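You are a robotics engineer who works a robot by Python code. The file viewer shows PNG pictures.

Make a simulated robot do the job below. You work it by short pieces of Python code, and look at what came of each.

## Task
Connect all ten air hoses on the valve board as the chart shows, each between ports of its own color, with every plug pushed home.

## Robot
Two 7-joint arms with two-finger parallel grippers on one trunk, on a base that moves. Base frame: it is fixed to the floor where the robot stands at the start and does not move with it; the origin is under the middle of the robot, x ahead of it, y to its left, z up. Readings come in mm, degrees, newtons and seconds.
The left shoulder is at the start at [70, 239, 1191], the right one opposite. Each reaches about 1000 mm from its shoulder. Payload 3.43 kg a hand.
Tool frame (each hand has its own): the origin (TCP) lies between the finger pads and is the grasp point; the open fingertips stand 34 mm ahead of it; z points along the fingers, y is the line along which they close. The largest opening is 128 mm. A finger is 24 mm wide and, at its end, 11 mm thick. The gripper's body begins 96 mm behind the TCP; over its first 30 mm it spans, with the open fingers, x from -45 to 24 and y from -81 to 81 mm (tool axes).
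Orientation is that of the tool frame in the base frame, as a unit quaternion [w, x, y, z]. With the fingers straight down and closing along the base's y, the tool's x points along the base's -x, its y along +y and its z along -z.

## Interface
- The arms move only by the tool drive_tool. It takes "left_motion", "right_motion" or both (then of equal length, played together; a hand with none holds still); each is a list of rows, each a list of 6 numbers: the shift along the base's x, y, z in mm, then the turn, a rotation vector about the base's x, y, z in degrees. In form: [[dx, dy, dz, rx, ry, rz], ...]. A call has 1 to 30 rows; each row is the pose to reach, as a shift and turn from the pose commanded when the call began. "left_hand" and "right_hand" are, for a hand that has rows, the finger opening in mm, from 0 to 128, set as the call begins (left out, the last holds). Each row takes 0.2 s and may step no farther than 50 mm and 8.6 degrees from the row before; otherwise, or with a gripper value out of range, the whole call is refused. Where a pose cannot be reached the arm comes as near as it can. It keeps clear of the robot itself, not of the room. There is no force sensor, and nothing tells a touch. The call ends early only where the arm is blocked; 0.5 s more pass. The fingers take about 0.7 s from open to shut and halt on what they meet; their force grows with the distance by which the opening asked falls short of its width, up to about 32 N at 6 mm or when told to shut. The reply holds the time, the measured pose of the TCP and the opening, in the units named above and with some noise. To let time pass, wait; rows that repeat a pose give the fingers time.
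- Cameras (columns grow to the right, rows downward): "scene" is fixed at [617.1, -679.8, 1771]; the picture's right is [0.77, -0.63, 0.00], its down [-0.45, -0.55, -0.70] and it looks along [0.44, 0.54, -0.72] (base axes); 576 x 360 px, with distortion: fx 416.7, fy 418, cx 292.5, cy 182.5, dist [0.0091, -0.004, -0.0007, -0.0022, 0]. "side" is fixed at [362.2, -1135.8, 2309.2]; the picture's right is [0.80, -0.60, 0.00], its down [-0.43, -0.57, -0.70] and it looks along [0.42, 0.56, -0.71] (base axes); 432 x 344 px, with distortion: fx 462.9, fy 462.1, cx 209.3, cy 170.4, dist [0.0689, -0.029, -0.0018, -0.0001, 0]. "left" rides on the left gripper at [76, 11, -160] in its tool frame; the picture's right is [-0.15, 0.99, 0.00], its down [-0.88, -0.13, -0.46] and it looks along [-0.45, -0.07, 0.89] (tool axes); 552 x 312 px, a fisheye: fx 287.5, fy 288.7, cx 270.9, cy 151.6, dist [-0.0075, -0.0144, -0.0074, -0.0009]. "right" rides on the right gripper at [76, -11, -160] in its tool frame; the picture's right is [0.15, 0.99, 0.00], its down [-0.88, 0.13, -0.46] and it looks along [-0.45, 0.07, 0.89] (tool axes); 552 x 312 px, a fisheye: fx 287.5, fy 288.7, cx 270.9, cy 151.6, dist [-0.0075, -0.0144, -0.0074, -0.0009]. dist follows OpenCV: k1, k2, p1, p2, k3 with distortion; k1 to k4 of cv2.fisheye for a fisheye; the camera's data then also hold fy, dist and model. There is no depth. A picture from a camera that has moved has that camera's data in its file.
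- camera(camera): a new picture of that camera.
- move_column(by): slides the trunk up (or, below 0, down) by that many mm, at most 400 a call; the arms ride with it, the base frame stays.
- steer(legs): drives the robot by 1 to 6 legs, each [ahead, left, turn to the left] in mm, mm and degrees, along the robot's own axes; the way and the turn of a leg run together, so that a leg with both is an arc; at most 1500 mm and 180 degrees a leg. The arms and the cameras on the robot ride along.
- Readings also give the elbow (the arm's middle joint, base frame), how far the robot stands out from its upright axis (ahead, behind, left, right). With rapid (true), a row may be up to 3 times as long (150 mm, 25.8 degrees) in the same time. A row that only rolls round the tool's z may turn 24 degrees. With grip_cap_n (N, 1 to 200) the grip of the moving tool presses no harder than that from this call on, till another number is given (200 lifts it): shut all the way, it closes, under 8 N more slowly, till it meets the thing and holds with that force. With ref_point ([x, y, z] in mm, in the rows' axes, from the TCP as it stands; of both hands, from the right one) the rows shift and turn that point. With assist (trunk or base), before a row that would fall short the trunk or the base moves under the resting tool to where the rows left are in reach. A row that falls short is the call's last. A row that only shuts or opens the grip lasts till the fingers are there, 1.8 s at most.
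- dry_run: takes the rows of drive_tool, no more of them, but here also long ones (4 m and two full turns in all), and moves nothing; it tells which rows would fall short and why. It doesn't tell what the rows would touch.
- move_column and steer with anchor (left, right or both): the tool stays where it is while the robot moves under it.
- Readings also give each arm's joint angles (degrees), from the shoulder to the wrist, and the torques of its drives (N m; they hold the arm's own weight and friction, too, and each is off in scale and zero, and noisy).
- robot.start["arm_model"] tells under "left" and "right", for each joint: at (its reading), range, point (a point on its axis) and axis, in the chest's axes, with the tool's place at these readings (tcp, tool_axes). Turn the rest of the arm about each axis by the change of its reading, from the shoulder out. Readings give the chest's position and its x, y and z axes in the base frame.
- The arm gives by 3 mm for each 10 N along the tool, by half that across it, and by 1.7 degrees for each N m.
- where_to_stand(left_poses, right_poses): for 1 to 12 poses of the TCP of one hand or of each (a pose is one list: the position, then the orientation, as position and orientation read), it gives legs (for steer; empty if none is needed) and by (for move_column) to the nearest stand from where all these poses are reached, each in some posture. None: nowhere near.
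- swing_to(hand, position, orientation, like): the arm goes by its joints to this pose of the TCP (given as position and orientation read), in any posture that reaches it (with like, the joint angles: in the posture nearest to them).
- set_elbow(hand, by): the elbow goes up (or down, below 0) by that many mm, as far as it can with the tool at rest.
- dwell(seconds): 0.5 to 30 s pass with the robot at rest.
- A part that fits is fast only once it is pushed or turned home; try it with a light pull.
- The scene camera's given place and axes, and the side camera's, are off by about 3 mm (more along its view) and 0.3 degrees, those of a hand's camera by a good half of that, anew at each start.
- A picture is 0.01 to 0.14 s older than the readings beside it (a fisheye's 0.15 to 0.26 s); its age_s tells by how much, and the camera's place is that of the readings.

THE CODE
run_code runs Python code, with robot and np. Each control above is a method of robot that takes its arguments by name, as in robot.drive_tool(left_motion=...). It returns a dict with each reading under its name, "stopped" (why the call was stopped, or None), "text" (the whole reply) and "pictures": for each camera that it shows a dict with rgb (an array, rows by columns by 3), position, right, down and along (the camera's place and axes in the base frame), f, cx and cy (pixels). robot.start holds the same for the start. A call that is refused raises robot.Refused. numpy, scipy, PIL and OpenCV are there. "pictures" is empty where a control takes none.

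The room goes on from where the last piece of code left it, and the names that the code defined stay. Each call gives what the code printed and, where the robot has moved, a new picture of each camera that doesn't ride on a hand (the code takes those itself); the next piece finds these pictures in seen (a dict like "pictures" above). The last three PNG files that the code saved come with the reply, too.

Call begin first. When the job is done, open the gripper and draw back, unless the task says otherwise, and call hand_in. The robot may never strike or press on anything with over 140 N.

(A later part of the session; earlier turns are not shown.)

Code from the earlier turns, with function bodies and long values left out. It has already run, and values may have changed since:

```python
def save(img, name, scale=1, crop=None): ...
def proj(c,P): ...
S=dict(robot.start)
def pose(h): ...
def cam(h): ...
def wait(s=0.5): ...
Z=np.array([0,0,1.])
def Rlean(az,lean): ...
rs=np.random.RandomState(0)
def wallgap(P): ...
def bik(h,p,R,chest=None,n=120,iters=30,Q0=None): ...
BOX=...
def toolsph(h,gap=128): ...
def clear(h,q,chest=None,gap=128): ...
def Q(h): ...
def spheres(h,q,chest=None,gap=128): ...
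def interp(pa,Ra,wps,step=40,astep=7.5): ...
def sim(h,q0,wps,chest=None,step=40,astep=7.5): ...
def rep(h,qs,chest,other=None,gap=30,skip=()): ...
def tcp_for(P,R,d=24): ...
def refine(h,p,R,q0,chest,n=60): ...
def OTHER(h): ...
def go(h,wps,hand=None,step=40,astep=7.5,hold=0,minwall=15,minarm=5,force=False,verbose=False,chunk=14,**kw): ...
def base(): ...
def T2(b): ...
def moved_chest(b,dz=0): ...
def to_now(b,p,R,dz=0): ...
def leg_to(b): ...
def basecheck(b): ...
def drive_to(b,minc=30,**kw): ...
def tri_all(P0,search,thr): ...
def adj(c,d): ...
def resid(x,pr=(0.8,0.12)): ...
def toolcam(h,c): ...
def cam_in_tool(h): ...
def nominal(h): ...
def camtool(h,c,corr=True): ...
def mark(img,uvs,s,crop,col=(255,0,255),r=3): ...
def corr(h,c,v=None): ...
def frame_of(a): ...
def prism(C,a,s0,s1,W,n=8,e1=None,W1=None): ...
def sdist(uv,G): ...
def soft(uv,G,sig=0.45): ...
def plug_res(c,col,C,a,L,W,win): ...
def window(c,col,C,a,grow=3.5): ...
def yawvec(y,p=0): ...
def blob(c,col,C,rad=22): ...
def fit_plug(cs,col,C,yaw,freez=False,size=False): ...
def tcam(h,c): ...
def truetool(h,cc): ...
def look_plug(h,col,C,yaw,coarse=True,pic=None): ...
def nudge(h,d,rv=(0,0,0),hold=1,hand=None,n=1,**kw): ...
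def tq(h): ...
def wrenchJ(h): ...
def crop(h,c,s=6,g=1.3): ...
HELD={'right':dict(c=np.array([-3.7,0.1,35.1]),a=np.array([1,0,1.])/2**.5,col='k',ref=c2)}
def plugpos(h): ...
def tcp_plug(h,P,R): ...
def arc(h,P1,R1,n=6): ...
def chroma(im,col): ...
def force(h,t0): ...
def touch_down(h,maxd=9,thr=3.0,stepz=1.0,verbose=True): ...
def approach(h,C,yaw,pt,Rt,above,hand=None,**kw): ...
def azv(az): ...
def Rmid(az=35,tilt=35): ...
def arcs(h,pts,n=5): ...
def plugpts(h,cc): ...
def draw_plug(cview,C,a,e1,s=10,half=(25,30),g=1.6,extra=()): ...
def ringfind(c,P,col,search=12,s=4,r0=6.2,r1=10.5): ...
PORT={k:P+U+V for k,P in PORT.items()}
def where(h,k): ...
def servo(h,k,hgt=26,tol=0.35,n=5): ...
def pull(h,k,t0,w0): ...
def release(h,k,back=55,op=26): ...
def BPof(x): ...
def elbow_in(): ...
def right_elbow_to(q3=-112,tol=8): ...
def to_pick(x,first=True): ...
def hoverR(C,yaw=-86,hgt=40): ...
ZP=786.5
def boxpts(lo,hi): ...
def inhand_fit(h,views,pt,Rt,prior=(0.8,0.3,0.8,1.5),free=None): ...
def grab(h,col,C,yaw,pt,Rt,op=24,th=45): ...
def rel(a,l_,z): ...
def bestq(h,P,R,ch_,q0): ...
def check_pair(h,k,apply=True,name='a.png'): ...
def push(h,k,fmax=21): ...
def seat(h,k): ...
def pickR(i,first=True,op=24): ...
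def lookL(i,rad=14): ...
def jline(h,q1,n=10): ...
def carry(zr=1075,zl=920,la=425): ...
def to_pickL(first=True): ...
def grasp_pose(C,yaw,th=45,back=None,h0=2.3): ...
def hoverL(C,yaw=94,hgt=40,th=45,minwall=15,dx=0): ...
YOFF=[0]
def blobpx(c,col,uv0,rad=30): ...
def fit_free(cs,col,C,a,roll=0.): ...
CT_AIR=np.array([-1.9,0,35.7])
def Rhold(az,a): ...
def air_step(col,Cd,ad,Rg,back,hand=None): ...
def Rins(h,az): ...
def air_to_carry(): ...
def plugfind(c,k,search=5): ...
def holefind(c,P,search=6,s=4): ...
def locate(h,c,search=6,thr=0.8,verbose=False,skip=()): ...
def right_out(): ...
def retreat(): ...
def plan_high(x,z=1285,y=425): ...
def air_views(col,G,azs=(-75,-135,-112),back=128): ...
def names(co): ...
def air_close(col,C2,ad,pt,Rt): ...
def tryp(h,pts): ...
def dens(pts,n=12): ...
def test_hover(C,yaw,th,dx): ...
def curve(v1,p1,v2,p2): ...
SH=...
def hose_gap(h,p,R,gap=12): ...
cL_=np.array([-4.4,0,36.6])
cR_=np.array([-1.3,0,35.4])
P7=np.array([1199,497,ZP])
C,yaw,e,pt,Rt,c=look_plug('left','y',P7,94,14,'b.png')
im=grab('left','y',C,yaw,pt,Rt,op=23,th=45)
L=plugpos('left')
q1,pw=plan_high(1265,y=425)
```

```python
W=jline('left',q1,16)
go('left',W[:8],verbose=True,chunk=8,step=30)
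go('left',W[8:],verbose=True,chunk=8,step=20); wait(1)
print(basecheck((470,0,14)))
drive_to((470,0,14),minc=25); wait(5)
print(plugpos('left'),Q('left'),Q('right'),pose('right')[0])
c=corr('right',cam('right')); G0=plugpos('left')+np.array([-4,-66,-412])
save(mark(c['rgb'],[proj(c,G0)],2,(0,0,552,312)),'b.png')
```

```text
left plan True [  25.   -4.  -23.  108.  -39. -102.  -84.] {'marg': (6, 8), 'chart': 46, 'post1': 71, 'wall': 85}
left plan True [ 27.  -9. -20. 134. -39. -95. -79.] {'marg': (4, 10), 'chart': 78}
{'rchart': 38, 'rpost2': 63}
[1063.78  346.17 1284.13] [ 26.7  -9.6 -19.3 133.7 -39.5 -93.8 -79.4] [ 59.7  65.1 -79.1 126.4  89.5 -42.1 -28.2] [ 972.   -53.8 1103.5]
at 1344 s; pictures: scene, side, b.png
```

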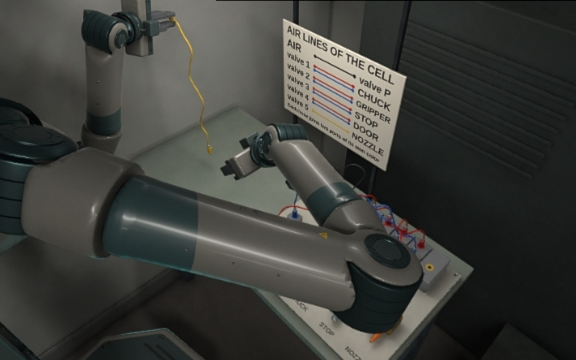

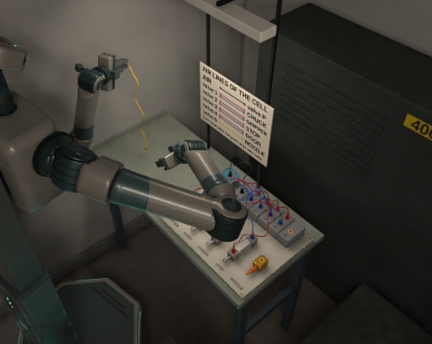

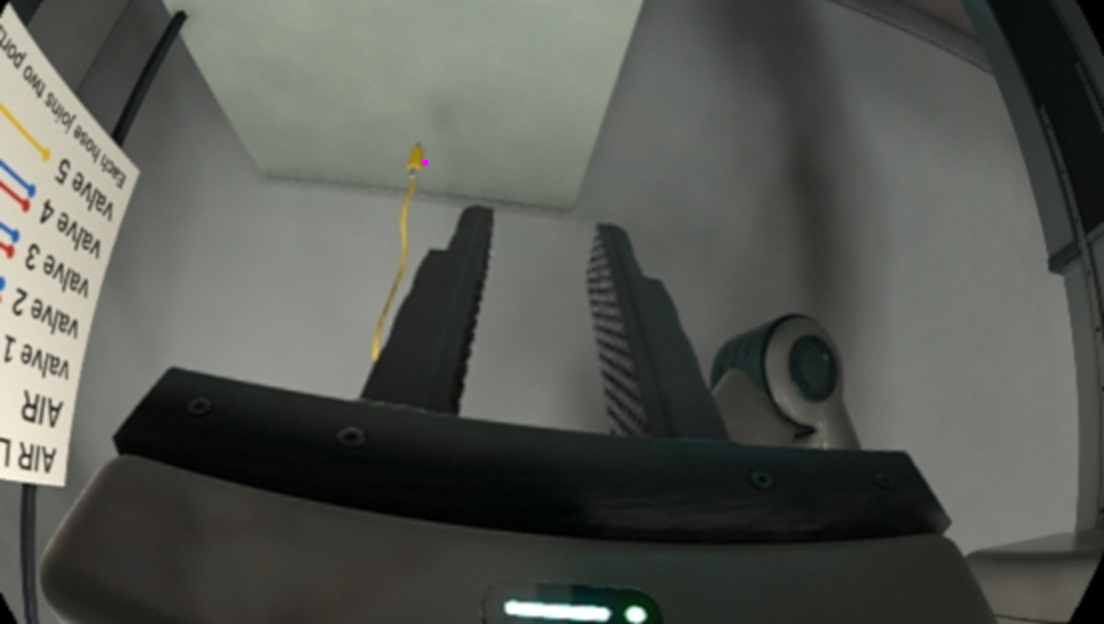

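```python
wait(4)
Cd,ad,AIRV=air_views('y',G0)
```

```text
right plan True [ 60.  24. -79.  73. 104. -54. -63.] {'marg': (4, 21)}
right plan True [ 39.  21. -75. 115.  11. -71.  49.] {'marg': (4, 29), 'arm': 72}
[1062.35  280.65  868.91] [0.19 0.17]
right plan True [ 51.  30. -81. 107.  39. -46.  22.] {'marg': (4, 30)}
[1061.98  280.83  868.71] [0.34 0.39 0.58]
fit [1061.64  279.69  871.95] [ 0.02  0.07 -1.  ] 0.3
at 1358 s; pictures: scene, side, a.png, b.png
```

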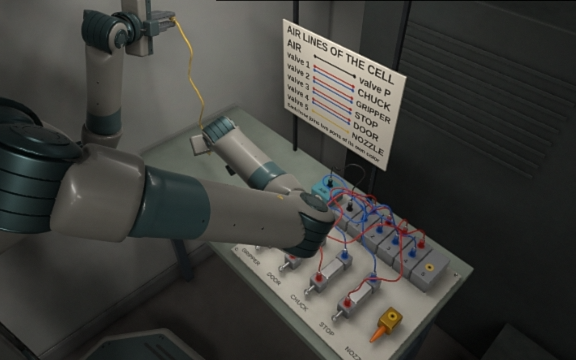

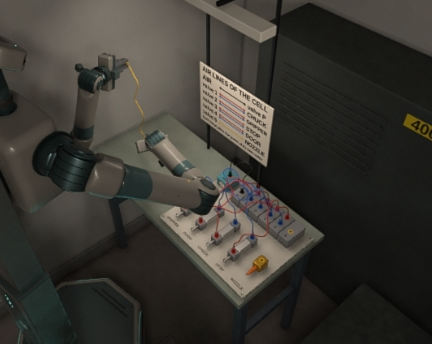

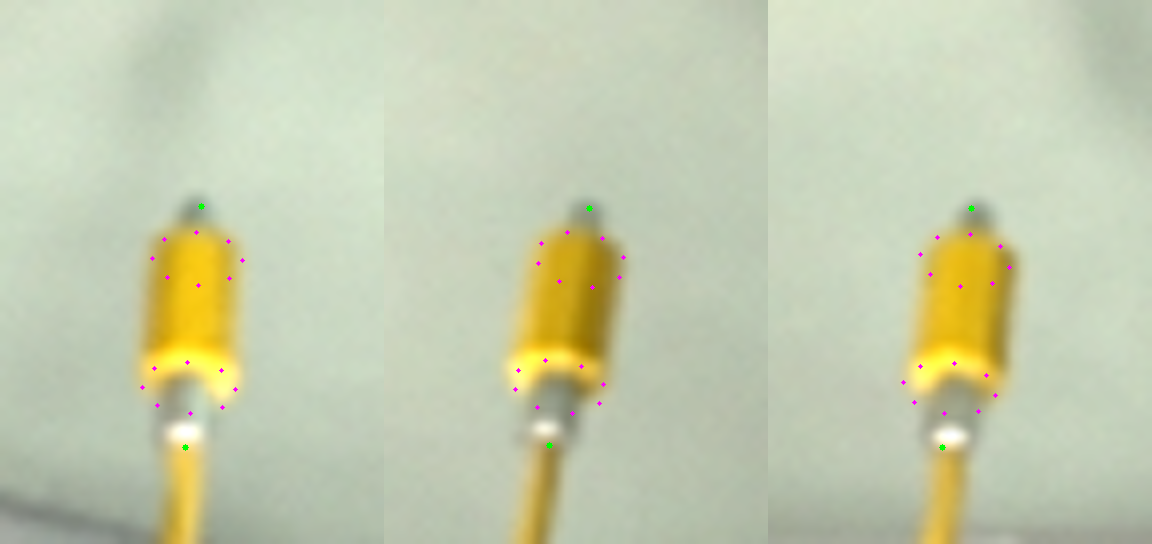

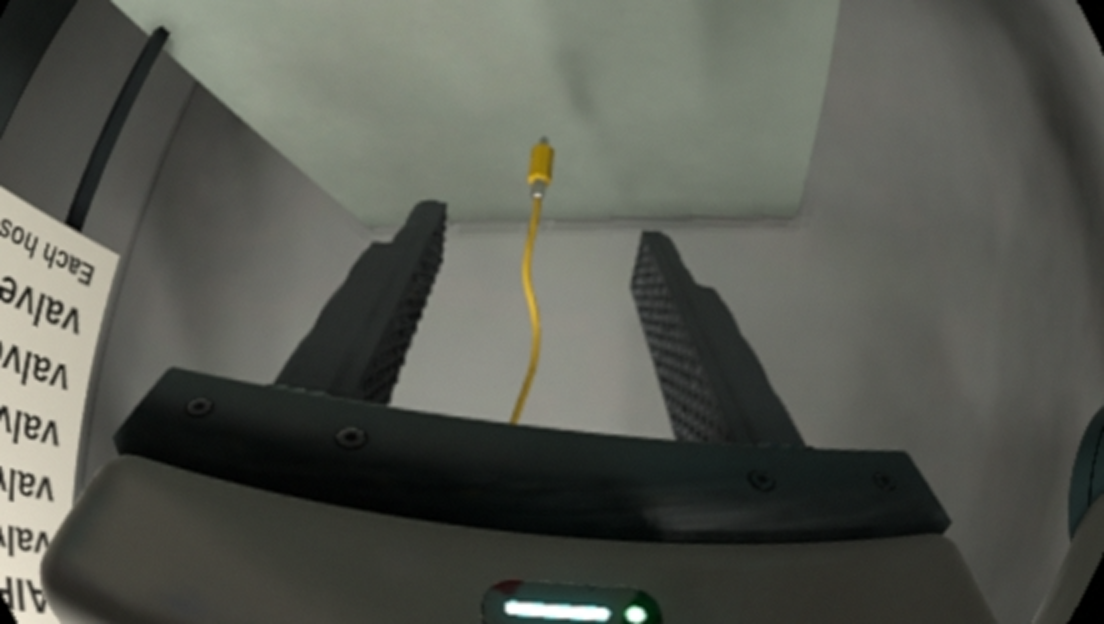

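```python
Rg=Rhold(-113,ad)
C1,c,pt,Rt=air_step('y',Cd,ad,Rg,40)
C2,c,pt,Rt=air_step('y',C1,ad,Rg,0,hand=30)
save(draw_plug(c,C2,ad,Rt[:,1],s=10,g=1.6,half=(34,34)),'b.png')
assert np.linalg.norm(Rt.T@(C2-pt)-CT_AIR)<2
air_close('y',C2,ad,pt,Rt)
```

```text
shift [-0.26 -0.4  -1.12] in tool [-2.12  1.04 74.18] [ 0.71 -0.    0.71] 0.22
shift [-0.48  0.44  0.82] in tool [-1.26 -0.19 35.73] [ 0.71 -0.    0.71] 0.27
gap 12.0 held [-0.84  0.   36.16] [0.71 0.   0.71] check [-0.71 -0.85  0.    0.02] 0.3
at 1365 s; pictures: scene, side, b.png, a.png
```

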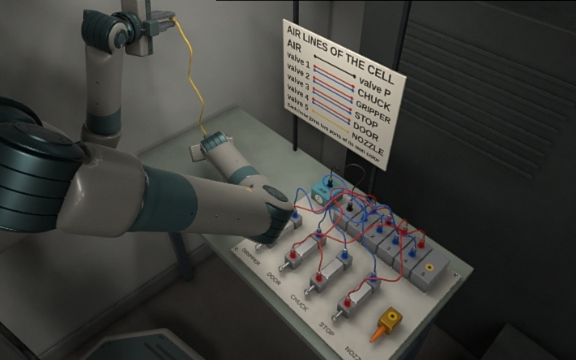

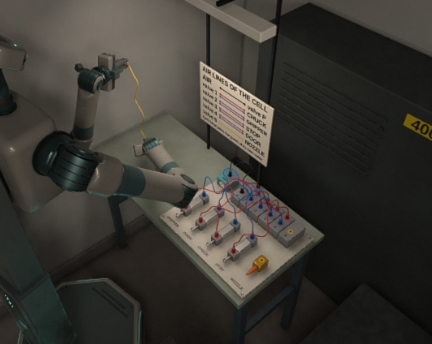

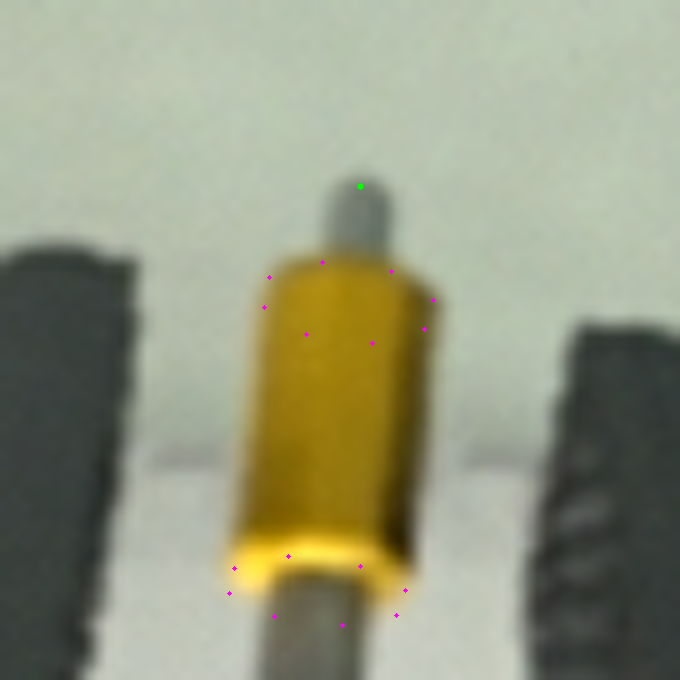

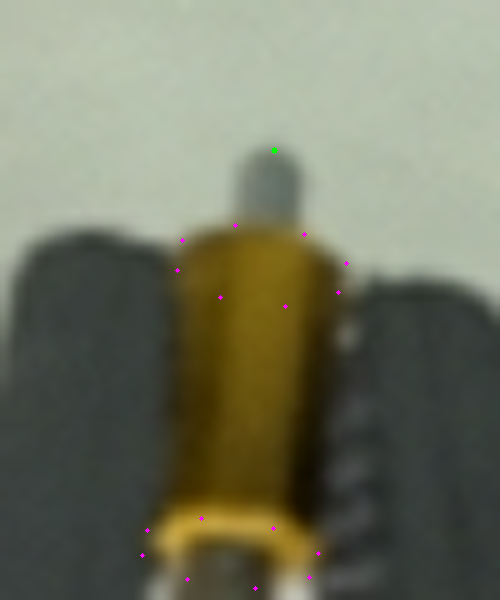

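```python
air_to_carry()
go('right',arcs('right',[(rel(490,-150,1105),None)]))
BY=(628,-210,-6)
Lp,LR=to_now(BY,[1030,-310,1005],Rins('left',156)); Rp,RR=to_now(BY,[1150,-520,1100],Rins('right',-105))
go('left',arcs('left',[(rel(440,60,962),None)]),verbose=True,step=25)
go('right',arcs('right',[(rel(520,-210,1100),None)]),verbose=True,step=25)
go('left',arcs('left',[(Lp,LR)]),verbose=True,step=25)
go('right',arcs('right',[(Rp,RR)]),verbose=True,step=25)
print(basecheck(BY),Q('left'),Q('right'),S['stands out'],S['right_elbow'])
```

```text
left plan True [  4.  -5. -21. 132. -33. -83. -68.] {'marg': (4, 12)}
right plan True [ 70.  61. -94. 123.  88. -35. -26.] {'marg': (4, 21)}
left plan True [-24. -18.   3. 136.   8. -71. -34.] {'marg': (2, 5)}
right q [ 69.6  64.3 -91.3 123.5  94.1 -37.4 -32.2] [881.0, -529.6, 1343.4]
left plan True [-23. -17. -13. 138.  -7. -74. -21.] {'marg': (2, 6)}
right plan True [ 72.  69. -89. 116. 110. -44. -48.] {'marg': (4, 22)}
left plan False [-26. -22. -38. 134. -34. -74.  -4.] {'marg': (2, 1)}
right plan True [ 71.  67. -85. 105. 120. -54. -64.] {'marg': (4, 32)}
{} [-12.   -7.1 -49.2 134.5 -33.8 -87.5  16.6] [ 70.4  67.6 -84.1 105.  119.4 -53.4 -63.9] [612.0, 299.0, 303.0, 701.0] [867.0, -542.0, 1356.6]
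at 1385 s; pictures: scene, side
```

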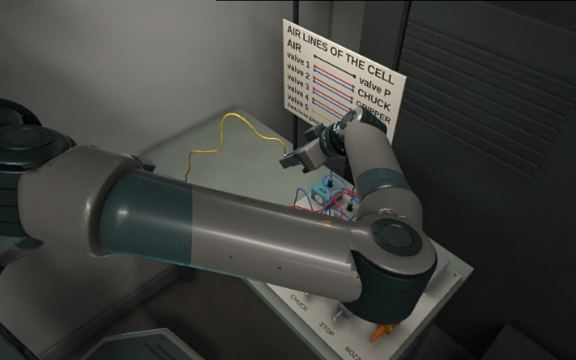

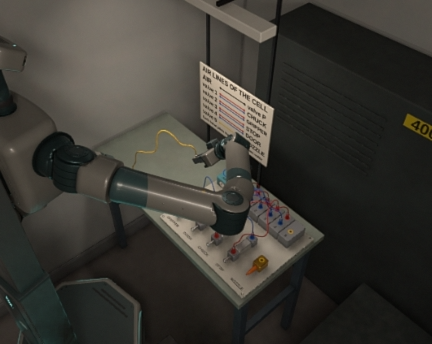

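```python
drive_to(BY); wait(); print(base(),plugpos('left'),plugpos('right'))
save(np.vstack([cam('right')['rgb'],cam('left')['rgb']]),'b.png',2)
tryp('left',[([1060,-420,1010],Rins('left',160))])
tryp('right',[(PORT['y5']+np.array([0,-50,200]),Rins('right',-100)),(PORT['y5']+np.array([0,-15,80]),None),(PORT['y5']+Z*11,None)])
```

```text
[ 624.8 -204.7   -5.6] [1031.01 -308.62 1006.09] [1152.84 -518.57 1100.55]
True [ -7. -21. -52. 116. -43. -85.  23.] {'marg': (2, 2)}
True [ 55.  33. -82.  53. 125. -56. -95.] {'marg': (5, 39), 'board': 41}
at 1388 s; pictures: scene, side, b.png
```

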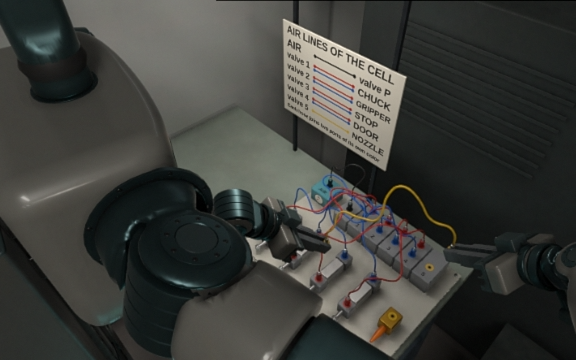

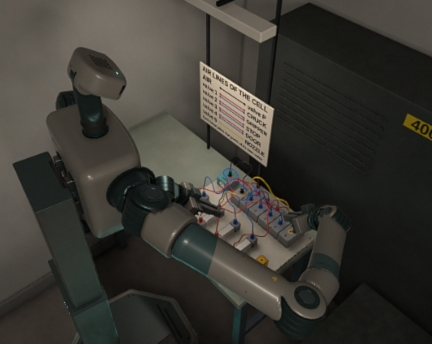

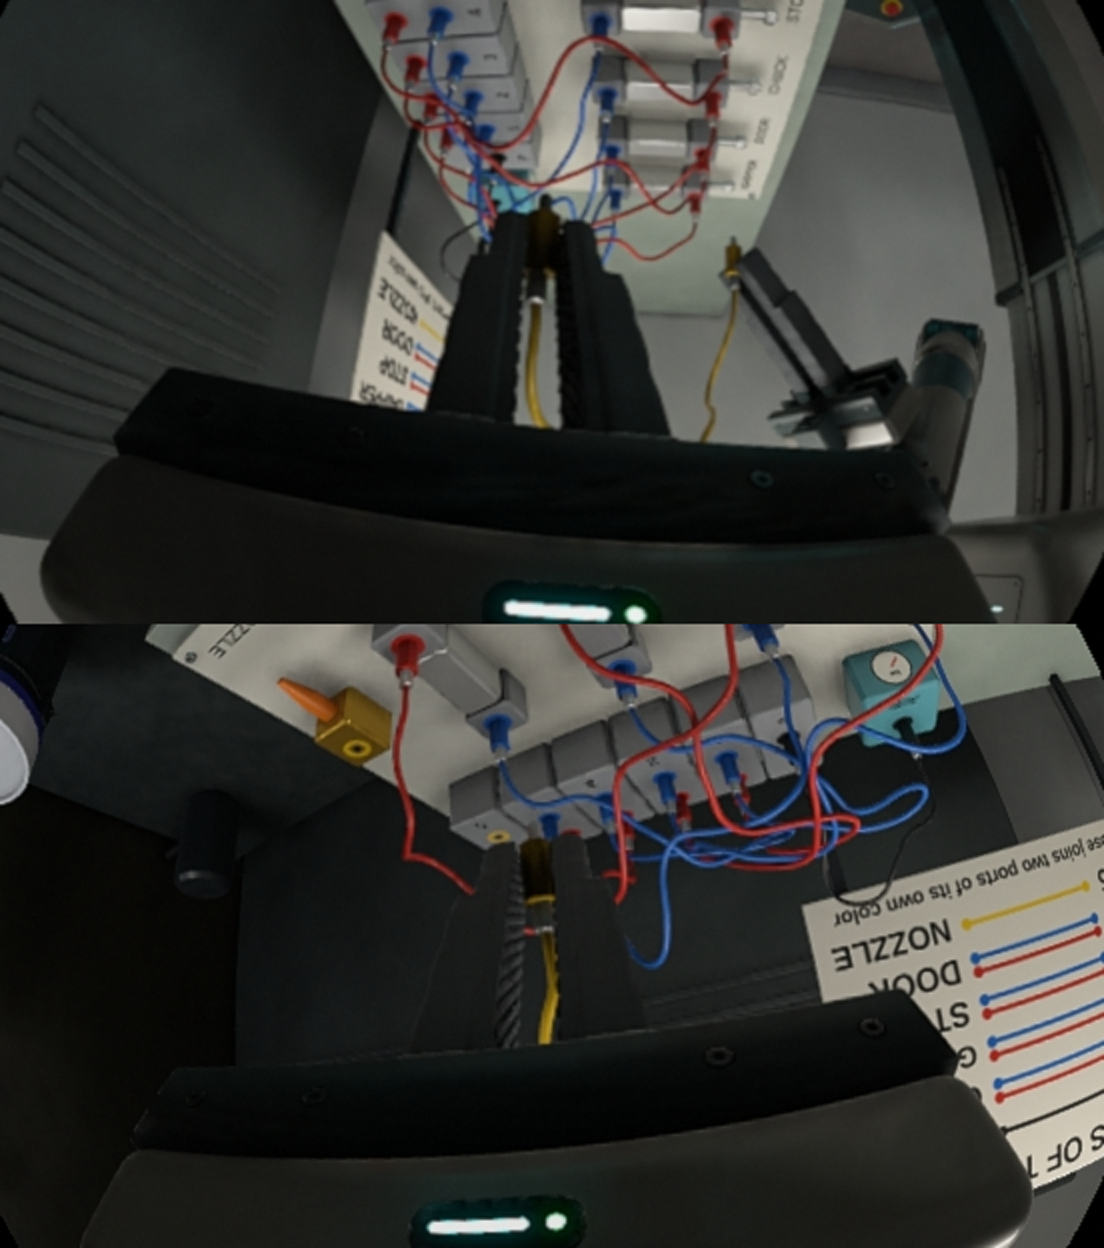

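```python
go('left',arcs('left',[([1050,-385,1008],Rins('left',162))]),verbose=True,step=25)
go('right',arcs('right',[(PORT['y5']+np.array([0,-50,200]),Rins('right',-95)),(PORT['y5']+np.array([0,-15,85]),None)]),verbose=True,step=25); wait()
locate('right',cam('right'),verbose=True)
go('right',arcs('right',[(PORT['y5']+Z*42,None)]),step=15,verbose=True); wait()
locate('right',cam('right'),verbose=True)
servo('right','y5',32,tol=0.8); check_pair('right','y5')
```

```text
left plan True [ -9. -18. -52. 121. -44. -86.  23.] {'marg': (2, 5)}
right plan True [ 61.  38. -83.  60. 124. -62. -92.] {'marg': (5, 39)}
right pnp [ 0.36 -0.07  1.49 -0.01 -0.03 -0.04] {'b4*': [-0.2, -0.0], 'y5': [0.0, 0.0], 'STr*': [-0.1, -0.1], 'STb*': [0.2, 0.1], 'NOZ': [-0.0, -0.0]}
right plan True [ 58.  34. -83.  55. 124. -61. -96.] {'marg': (5, 40), 'board': 74}
right pnp [ 0.86  0.21  0.65  0.03  0.04 -0.02] {'y5': [-0.0, -0.0], 'CHb*': [0.2, -0.0], 'STr*': [-0.4, -0.1], 'STb*': [0.1, 0.1], 'NOZ': [0.0, 0.0]}
servo 1 [ 0.5  -0.55 32.42] rings 5
in-hand change [ 0.46  0.09 -1.28 -2.04] res 0.71 rings 5 2 dist 501
plug [ 0.56 -0.62 32.47] [ 0.01  0.   -1.  ]
at 1397 s; pictures: scene, side, a.png, b.png
```

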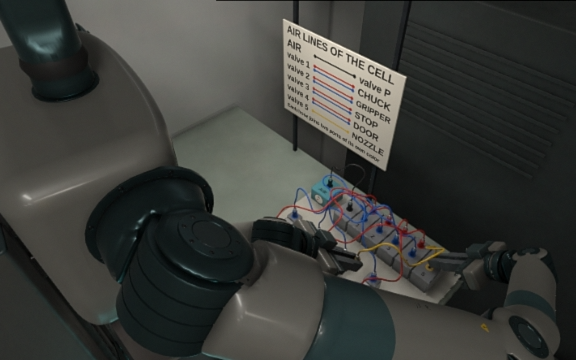

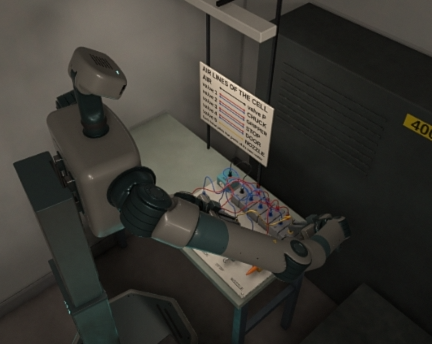

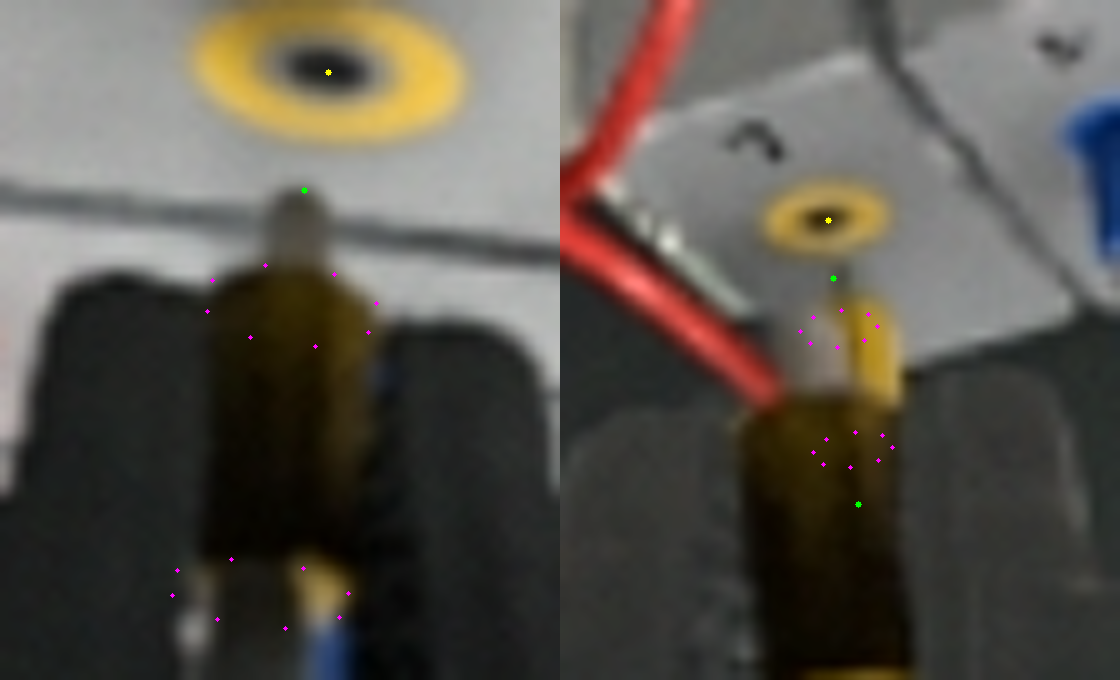

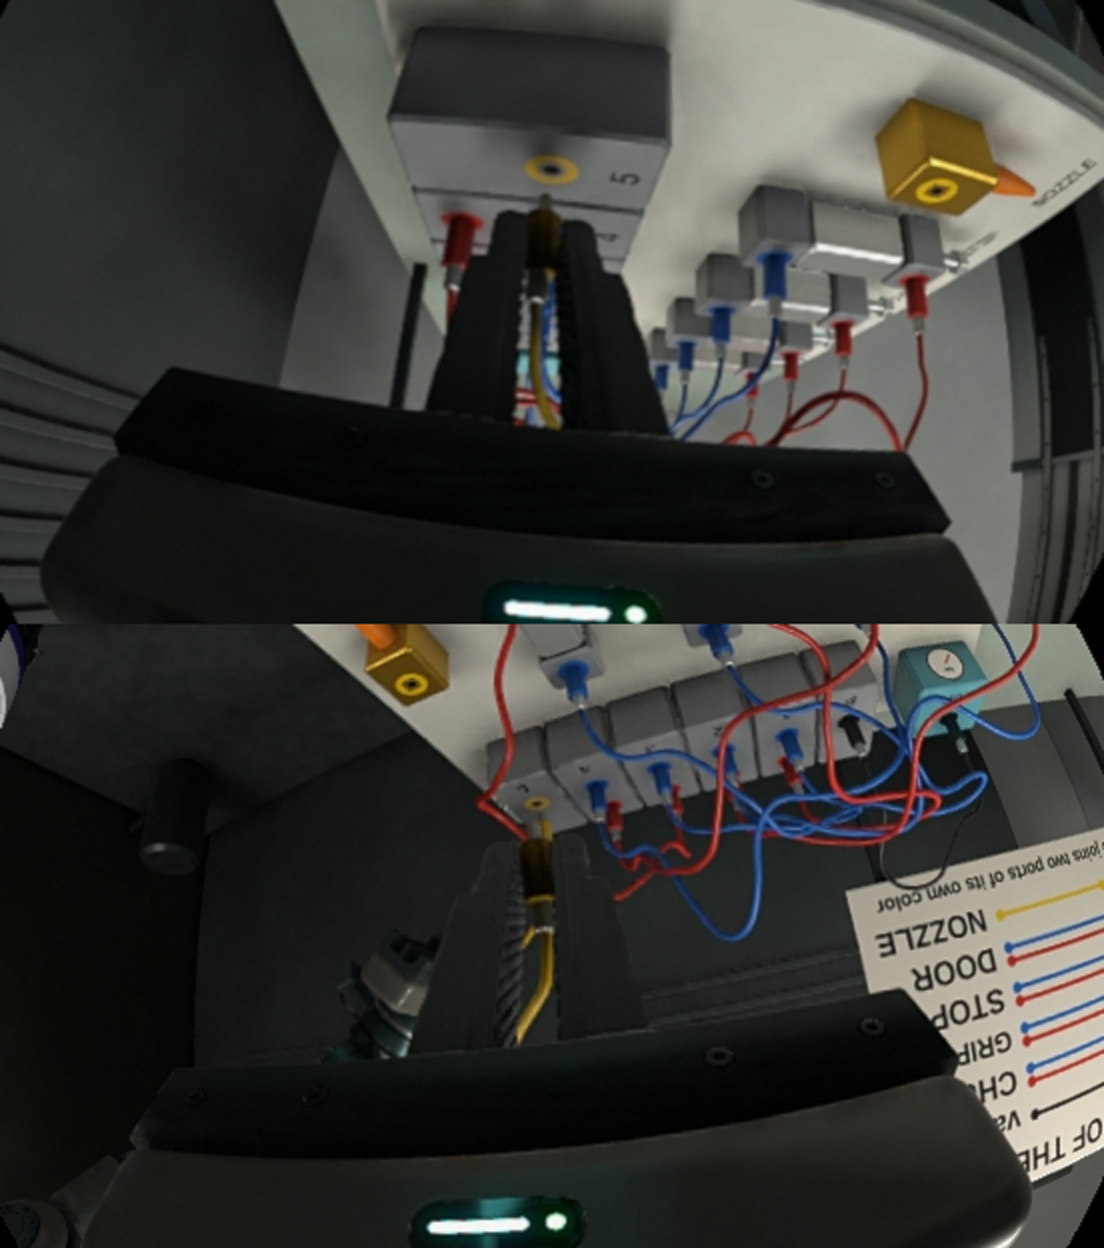

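```python
go('left',arcs('left',[([1050,-400,1005],Rins('left',145))]),verbose=True,step=25); wait()
d,c1,a1=check_pair('right','y5'); print(c1,a1,HELD['right']['c'])
```

```text
left plan True [ 13.  -1. -66. 125. -18. -96.  36.] {'marg': (6, 14)}
in-hand change [ 1.22 -0.02 -2.68  0.2 ] res 0.59 rings 5 1 dist 488
plug [ 0.11 -0.53 31.99] [ 0.01  0.   -1.  ]
[-1.88 -0.02 38.91] [0.71 0.   0.71] [-0.84  0.   36.16]
at 1400 s; pictures: scene, side, a.png, b.png
```

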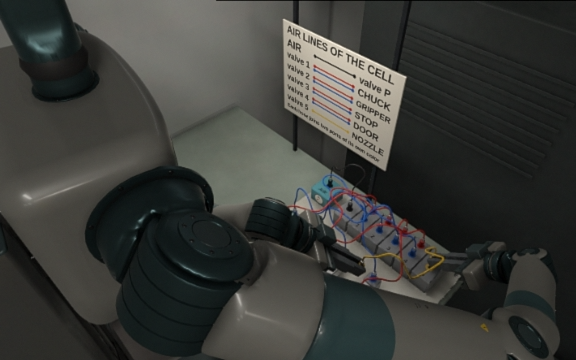

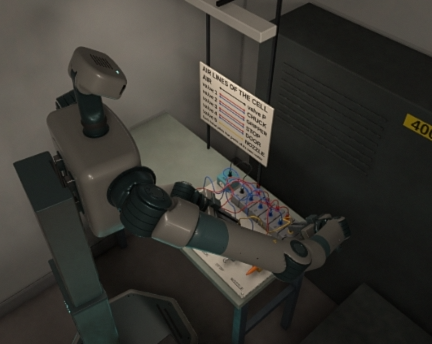

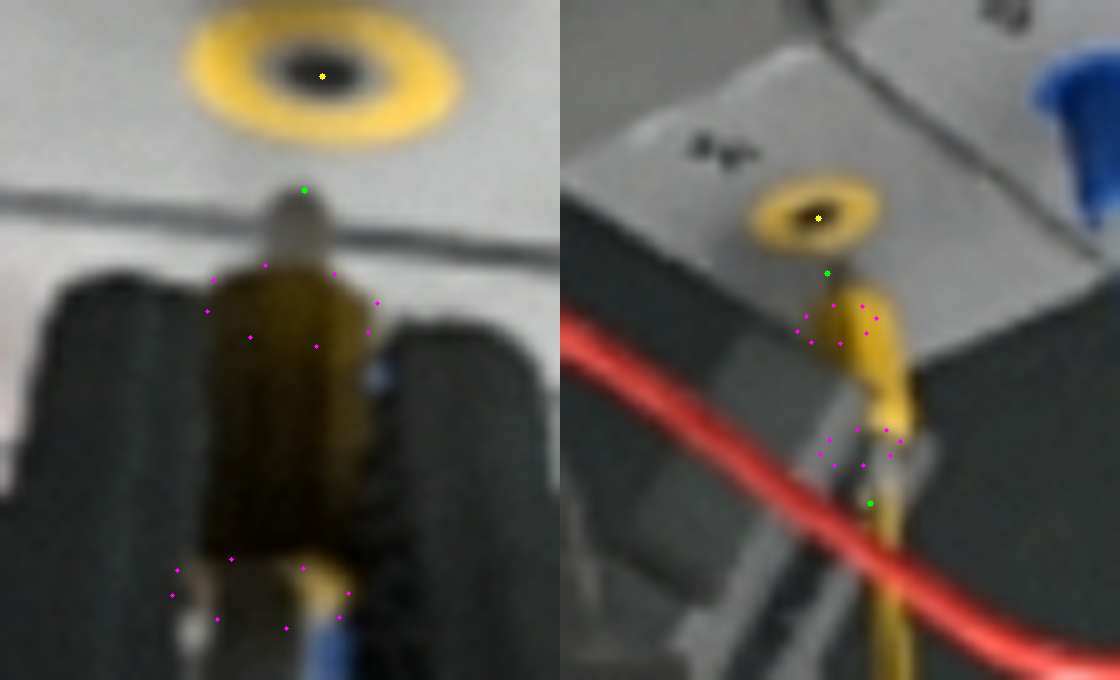

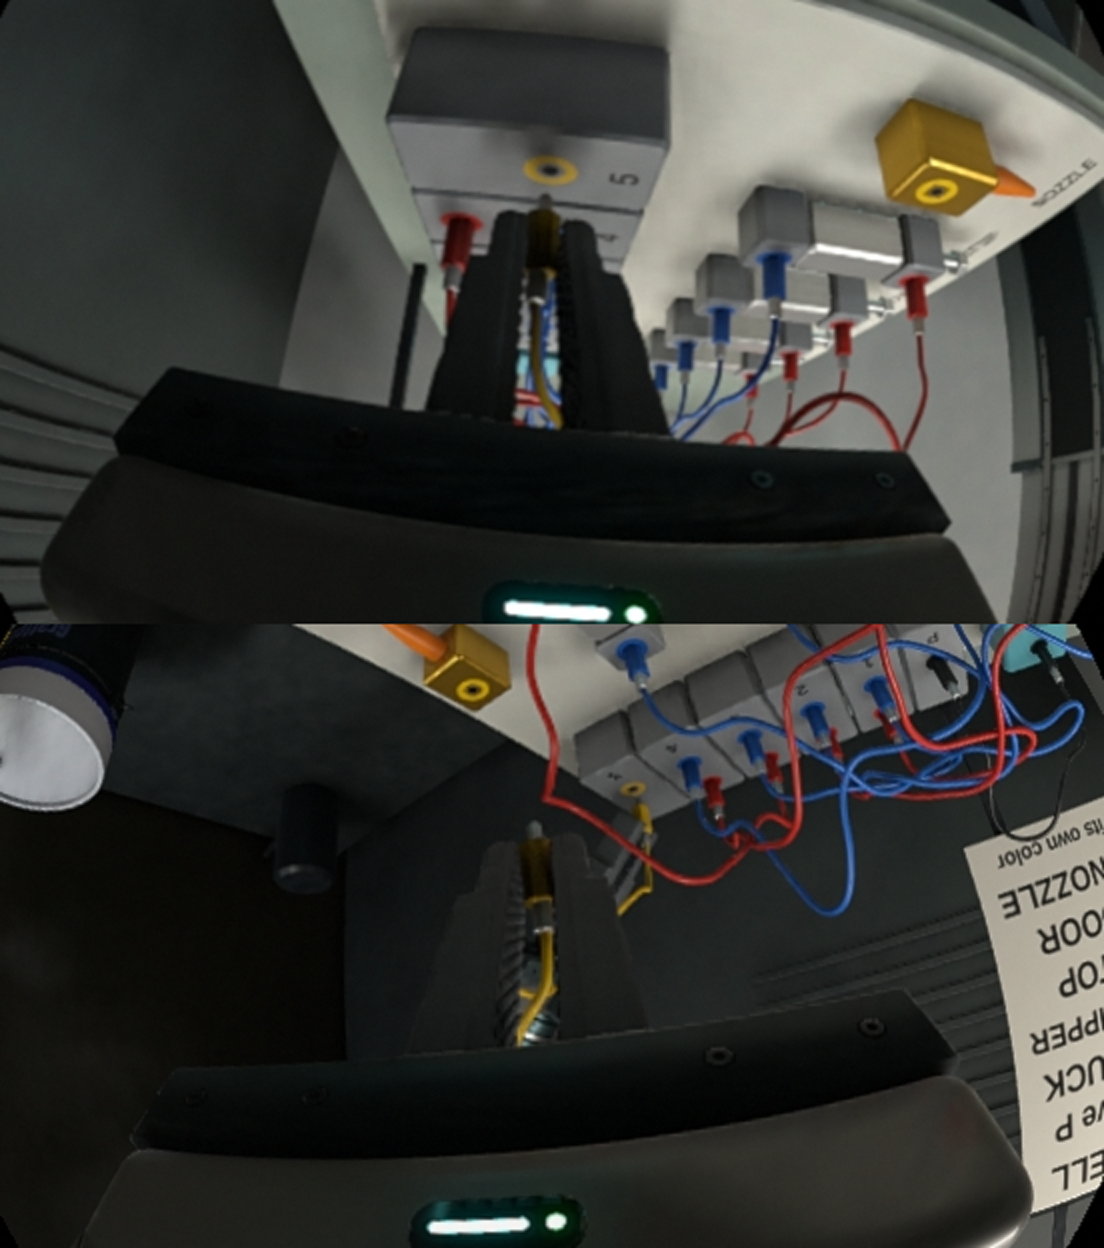

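```python
H=HELD['right']; H['c']=H['c']+0.8*(c1-H['c']); H['c'][1]=-0.1; print(H['c'])
servo('right','y5',28,tol=0.4)
d,c1,a1=check_pair('right','y5'); print(c1,a1)
```

```text
[-1.67 -0.1  38.36]
servo 3 [ 0.39 -0.03 28.16] rings 5
in-hand change [0.32 0.16 0.   0.45] res 0.62 rings 5 1 dist 488
plug [ 0.53 -0.16 27.79] [ 0.01  0.   -1.  ]
[-1.44  0.06 38.59] [0.71 0.   0.7 ]
at 1403 s; pictures: scene, side, a.png, b.png
```

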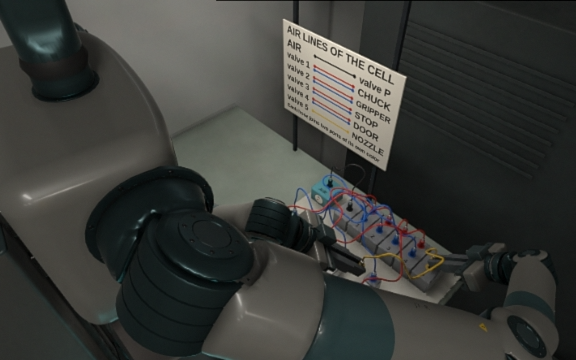

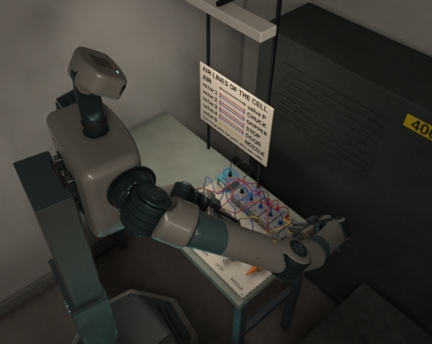

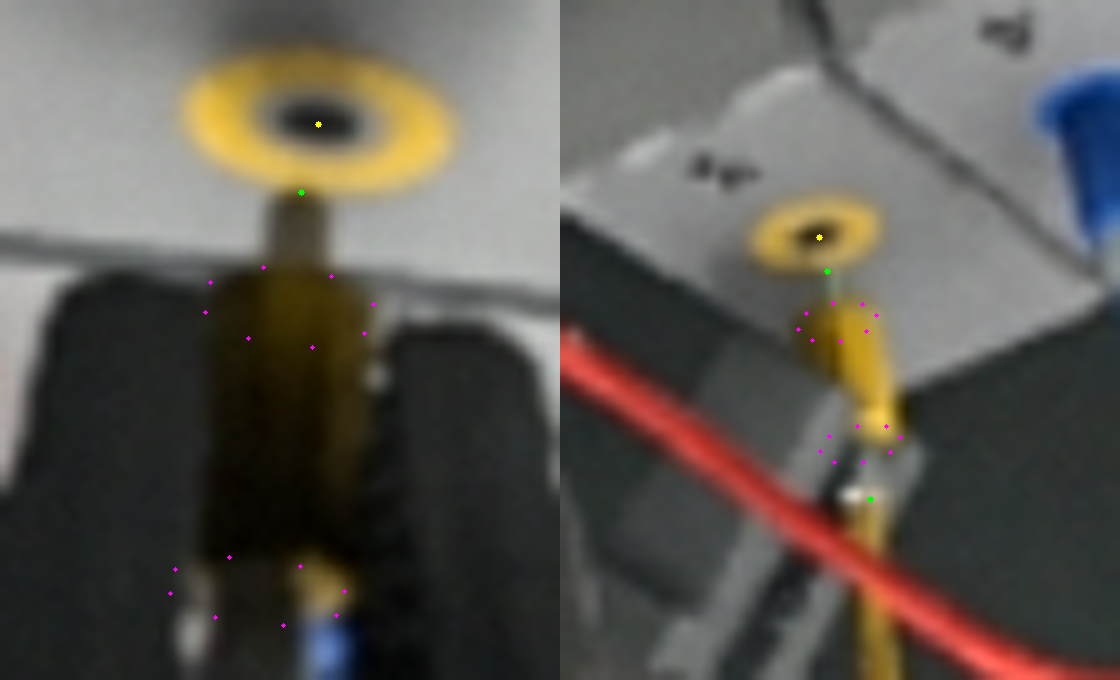

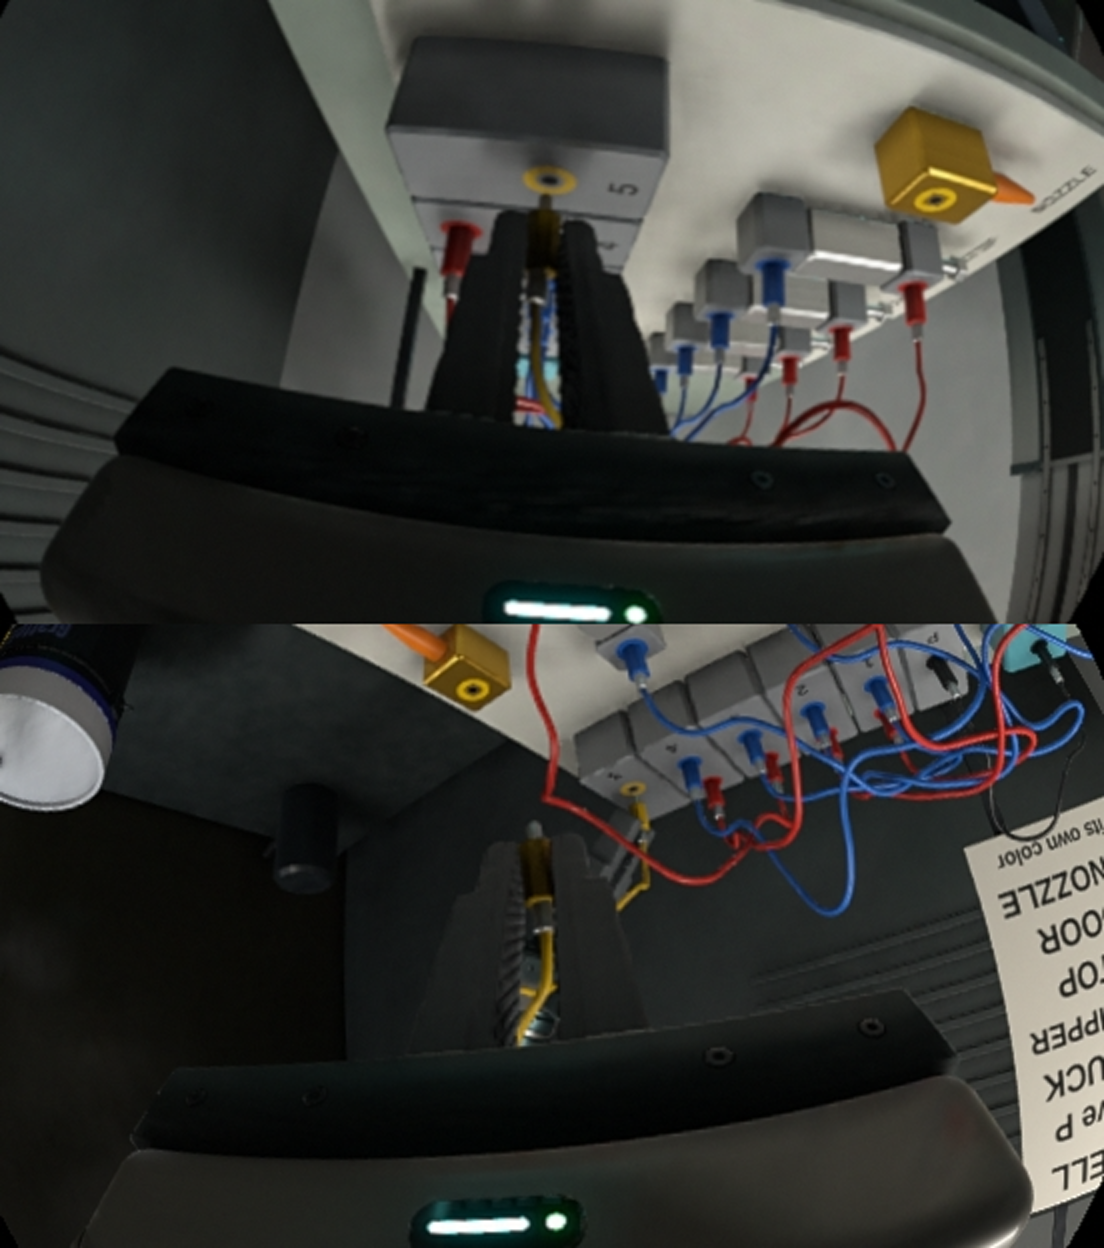

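```python
seat('right','y5')
```

```text
servo 1 [ 0.12 -0.16 26.36] rings 5
push 24.1/0 21.6/1 20.6/2 19.4/4 18.9/4 18.0/6 17.1/7 16.9/9 16.4/11 14.7/9 12.6/9 12.0/10 11.9/15 11.9/18 11.8/20 11.7/22
end [-0.43  0.26 11.72] [-1.21 -2.02 21.77] rings 5
pull [ 3.34  1.51 -3.75] height 11.64 was 11.72
y5 SEATED
at 1419 s; pictures: scene, side, c.png
```

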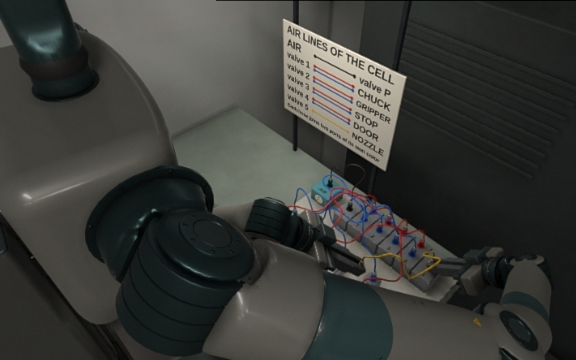

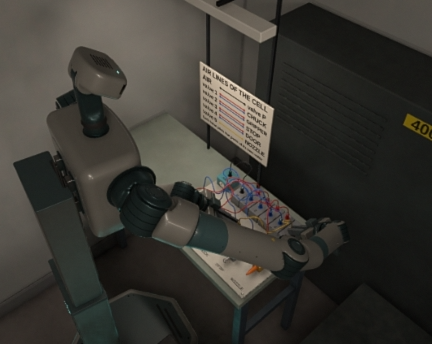

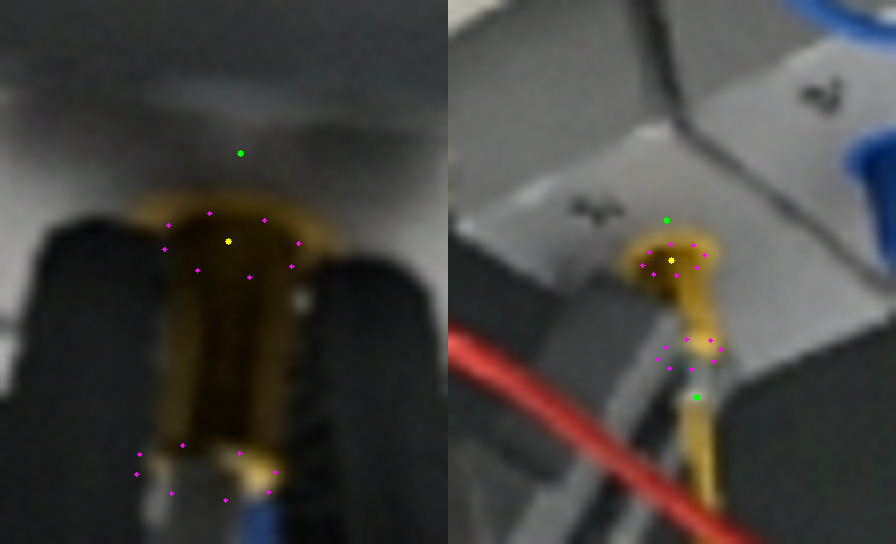

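```python
release('right','y5',back=80,op=24); wait()
c=cam('right'); cc=locate('right',c,skip=['y5'])
save(draw_plug(cc,PORT['y5']+Z*11.5,-Z,pose('right')[1][:,1],extra=[PORT['y5']],s=10,g=1.6,half=(24,34)),'c.png')
p,R=pose('right')
go('right',[([p[0]-10,-610,960],None),([1150,-625,950],Rlean(-85,45))],verbose=True,step=25)
go('right',[(pose('right')[0]+Z*1,None)],hand=110); wait()
save(np.vstack([cam('right')['rgb'],cam('left')['rgb']]),'b.png',2)
for az in (150,158,165):
    tryp('left',[([1075,-470,1000],Rins('left',az)),(PORT['NOZ']+np.array([-10,-15,90]),None),(PORT['NOZ']+Z*45,None),(PORT['NOZ']+Z*11,None)])
```

```text
right plan True [  55.   54.  -79.   68.  125.  -73. -108.] {'marg': (5, 38)}
True [ 13.  -6. -66.  88. -24. -68.  52.] {'marg': (2, 13), 'table': 75, 'board': 24}
True [ 13. -10. -66.  84. -30. -73.  59.] {'marg': (2, 9), 'table': 75, 'board': 24}
True [ 12. -13. -66.  80. -34. -76.  65.] {'marg': (2, 6), 'table': 75, 'board': 24}
at 1426 s; pictures: scene, side, c.png, b.png
```

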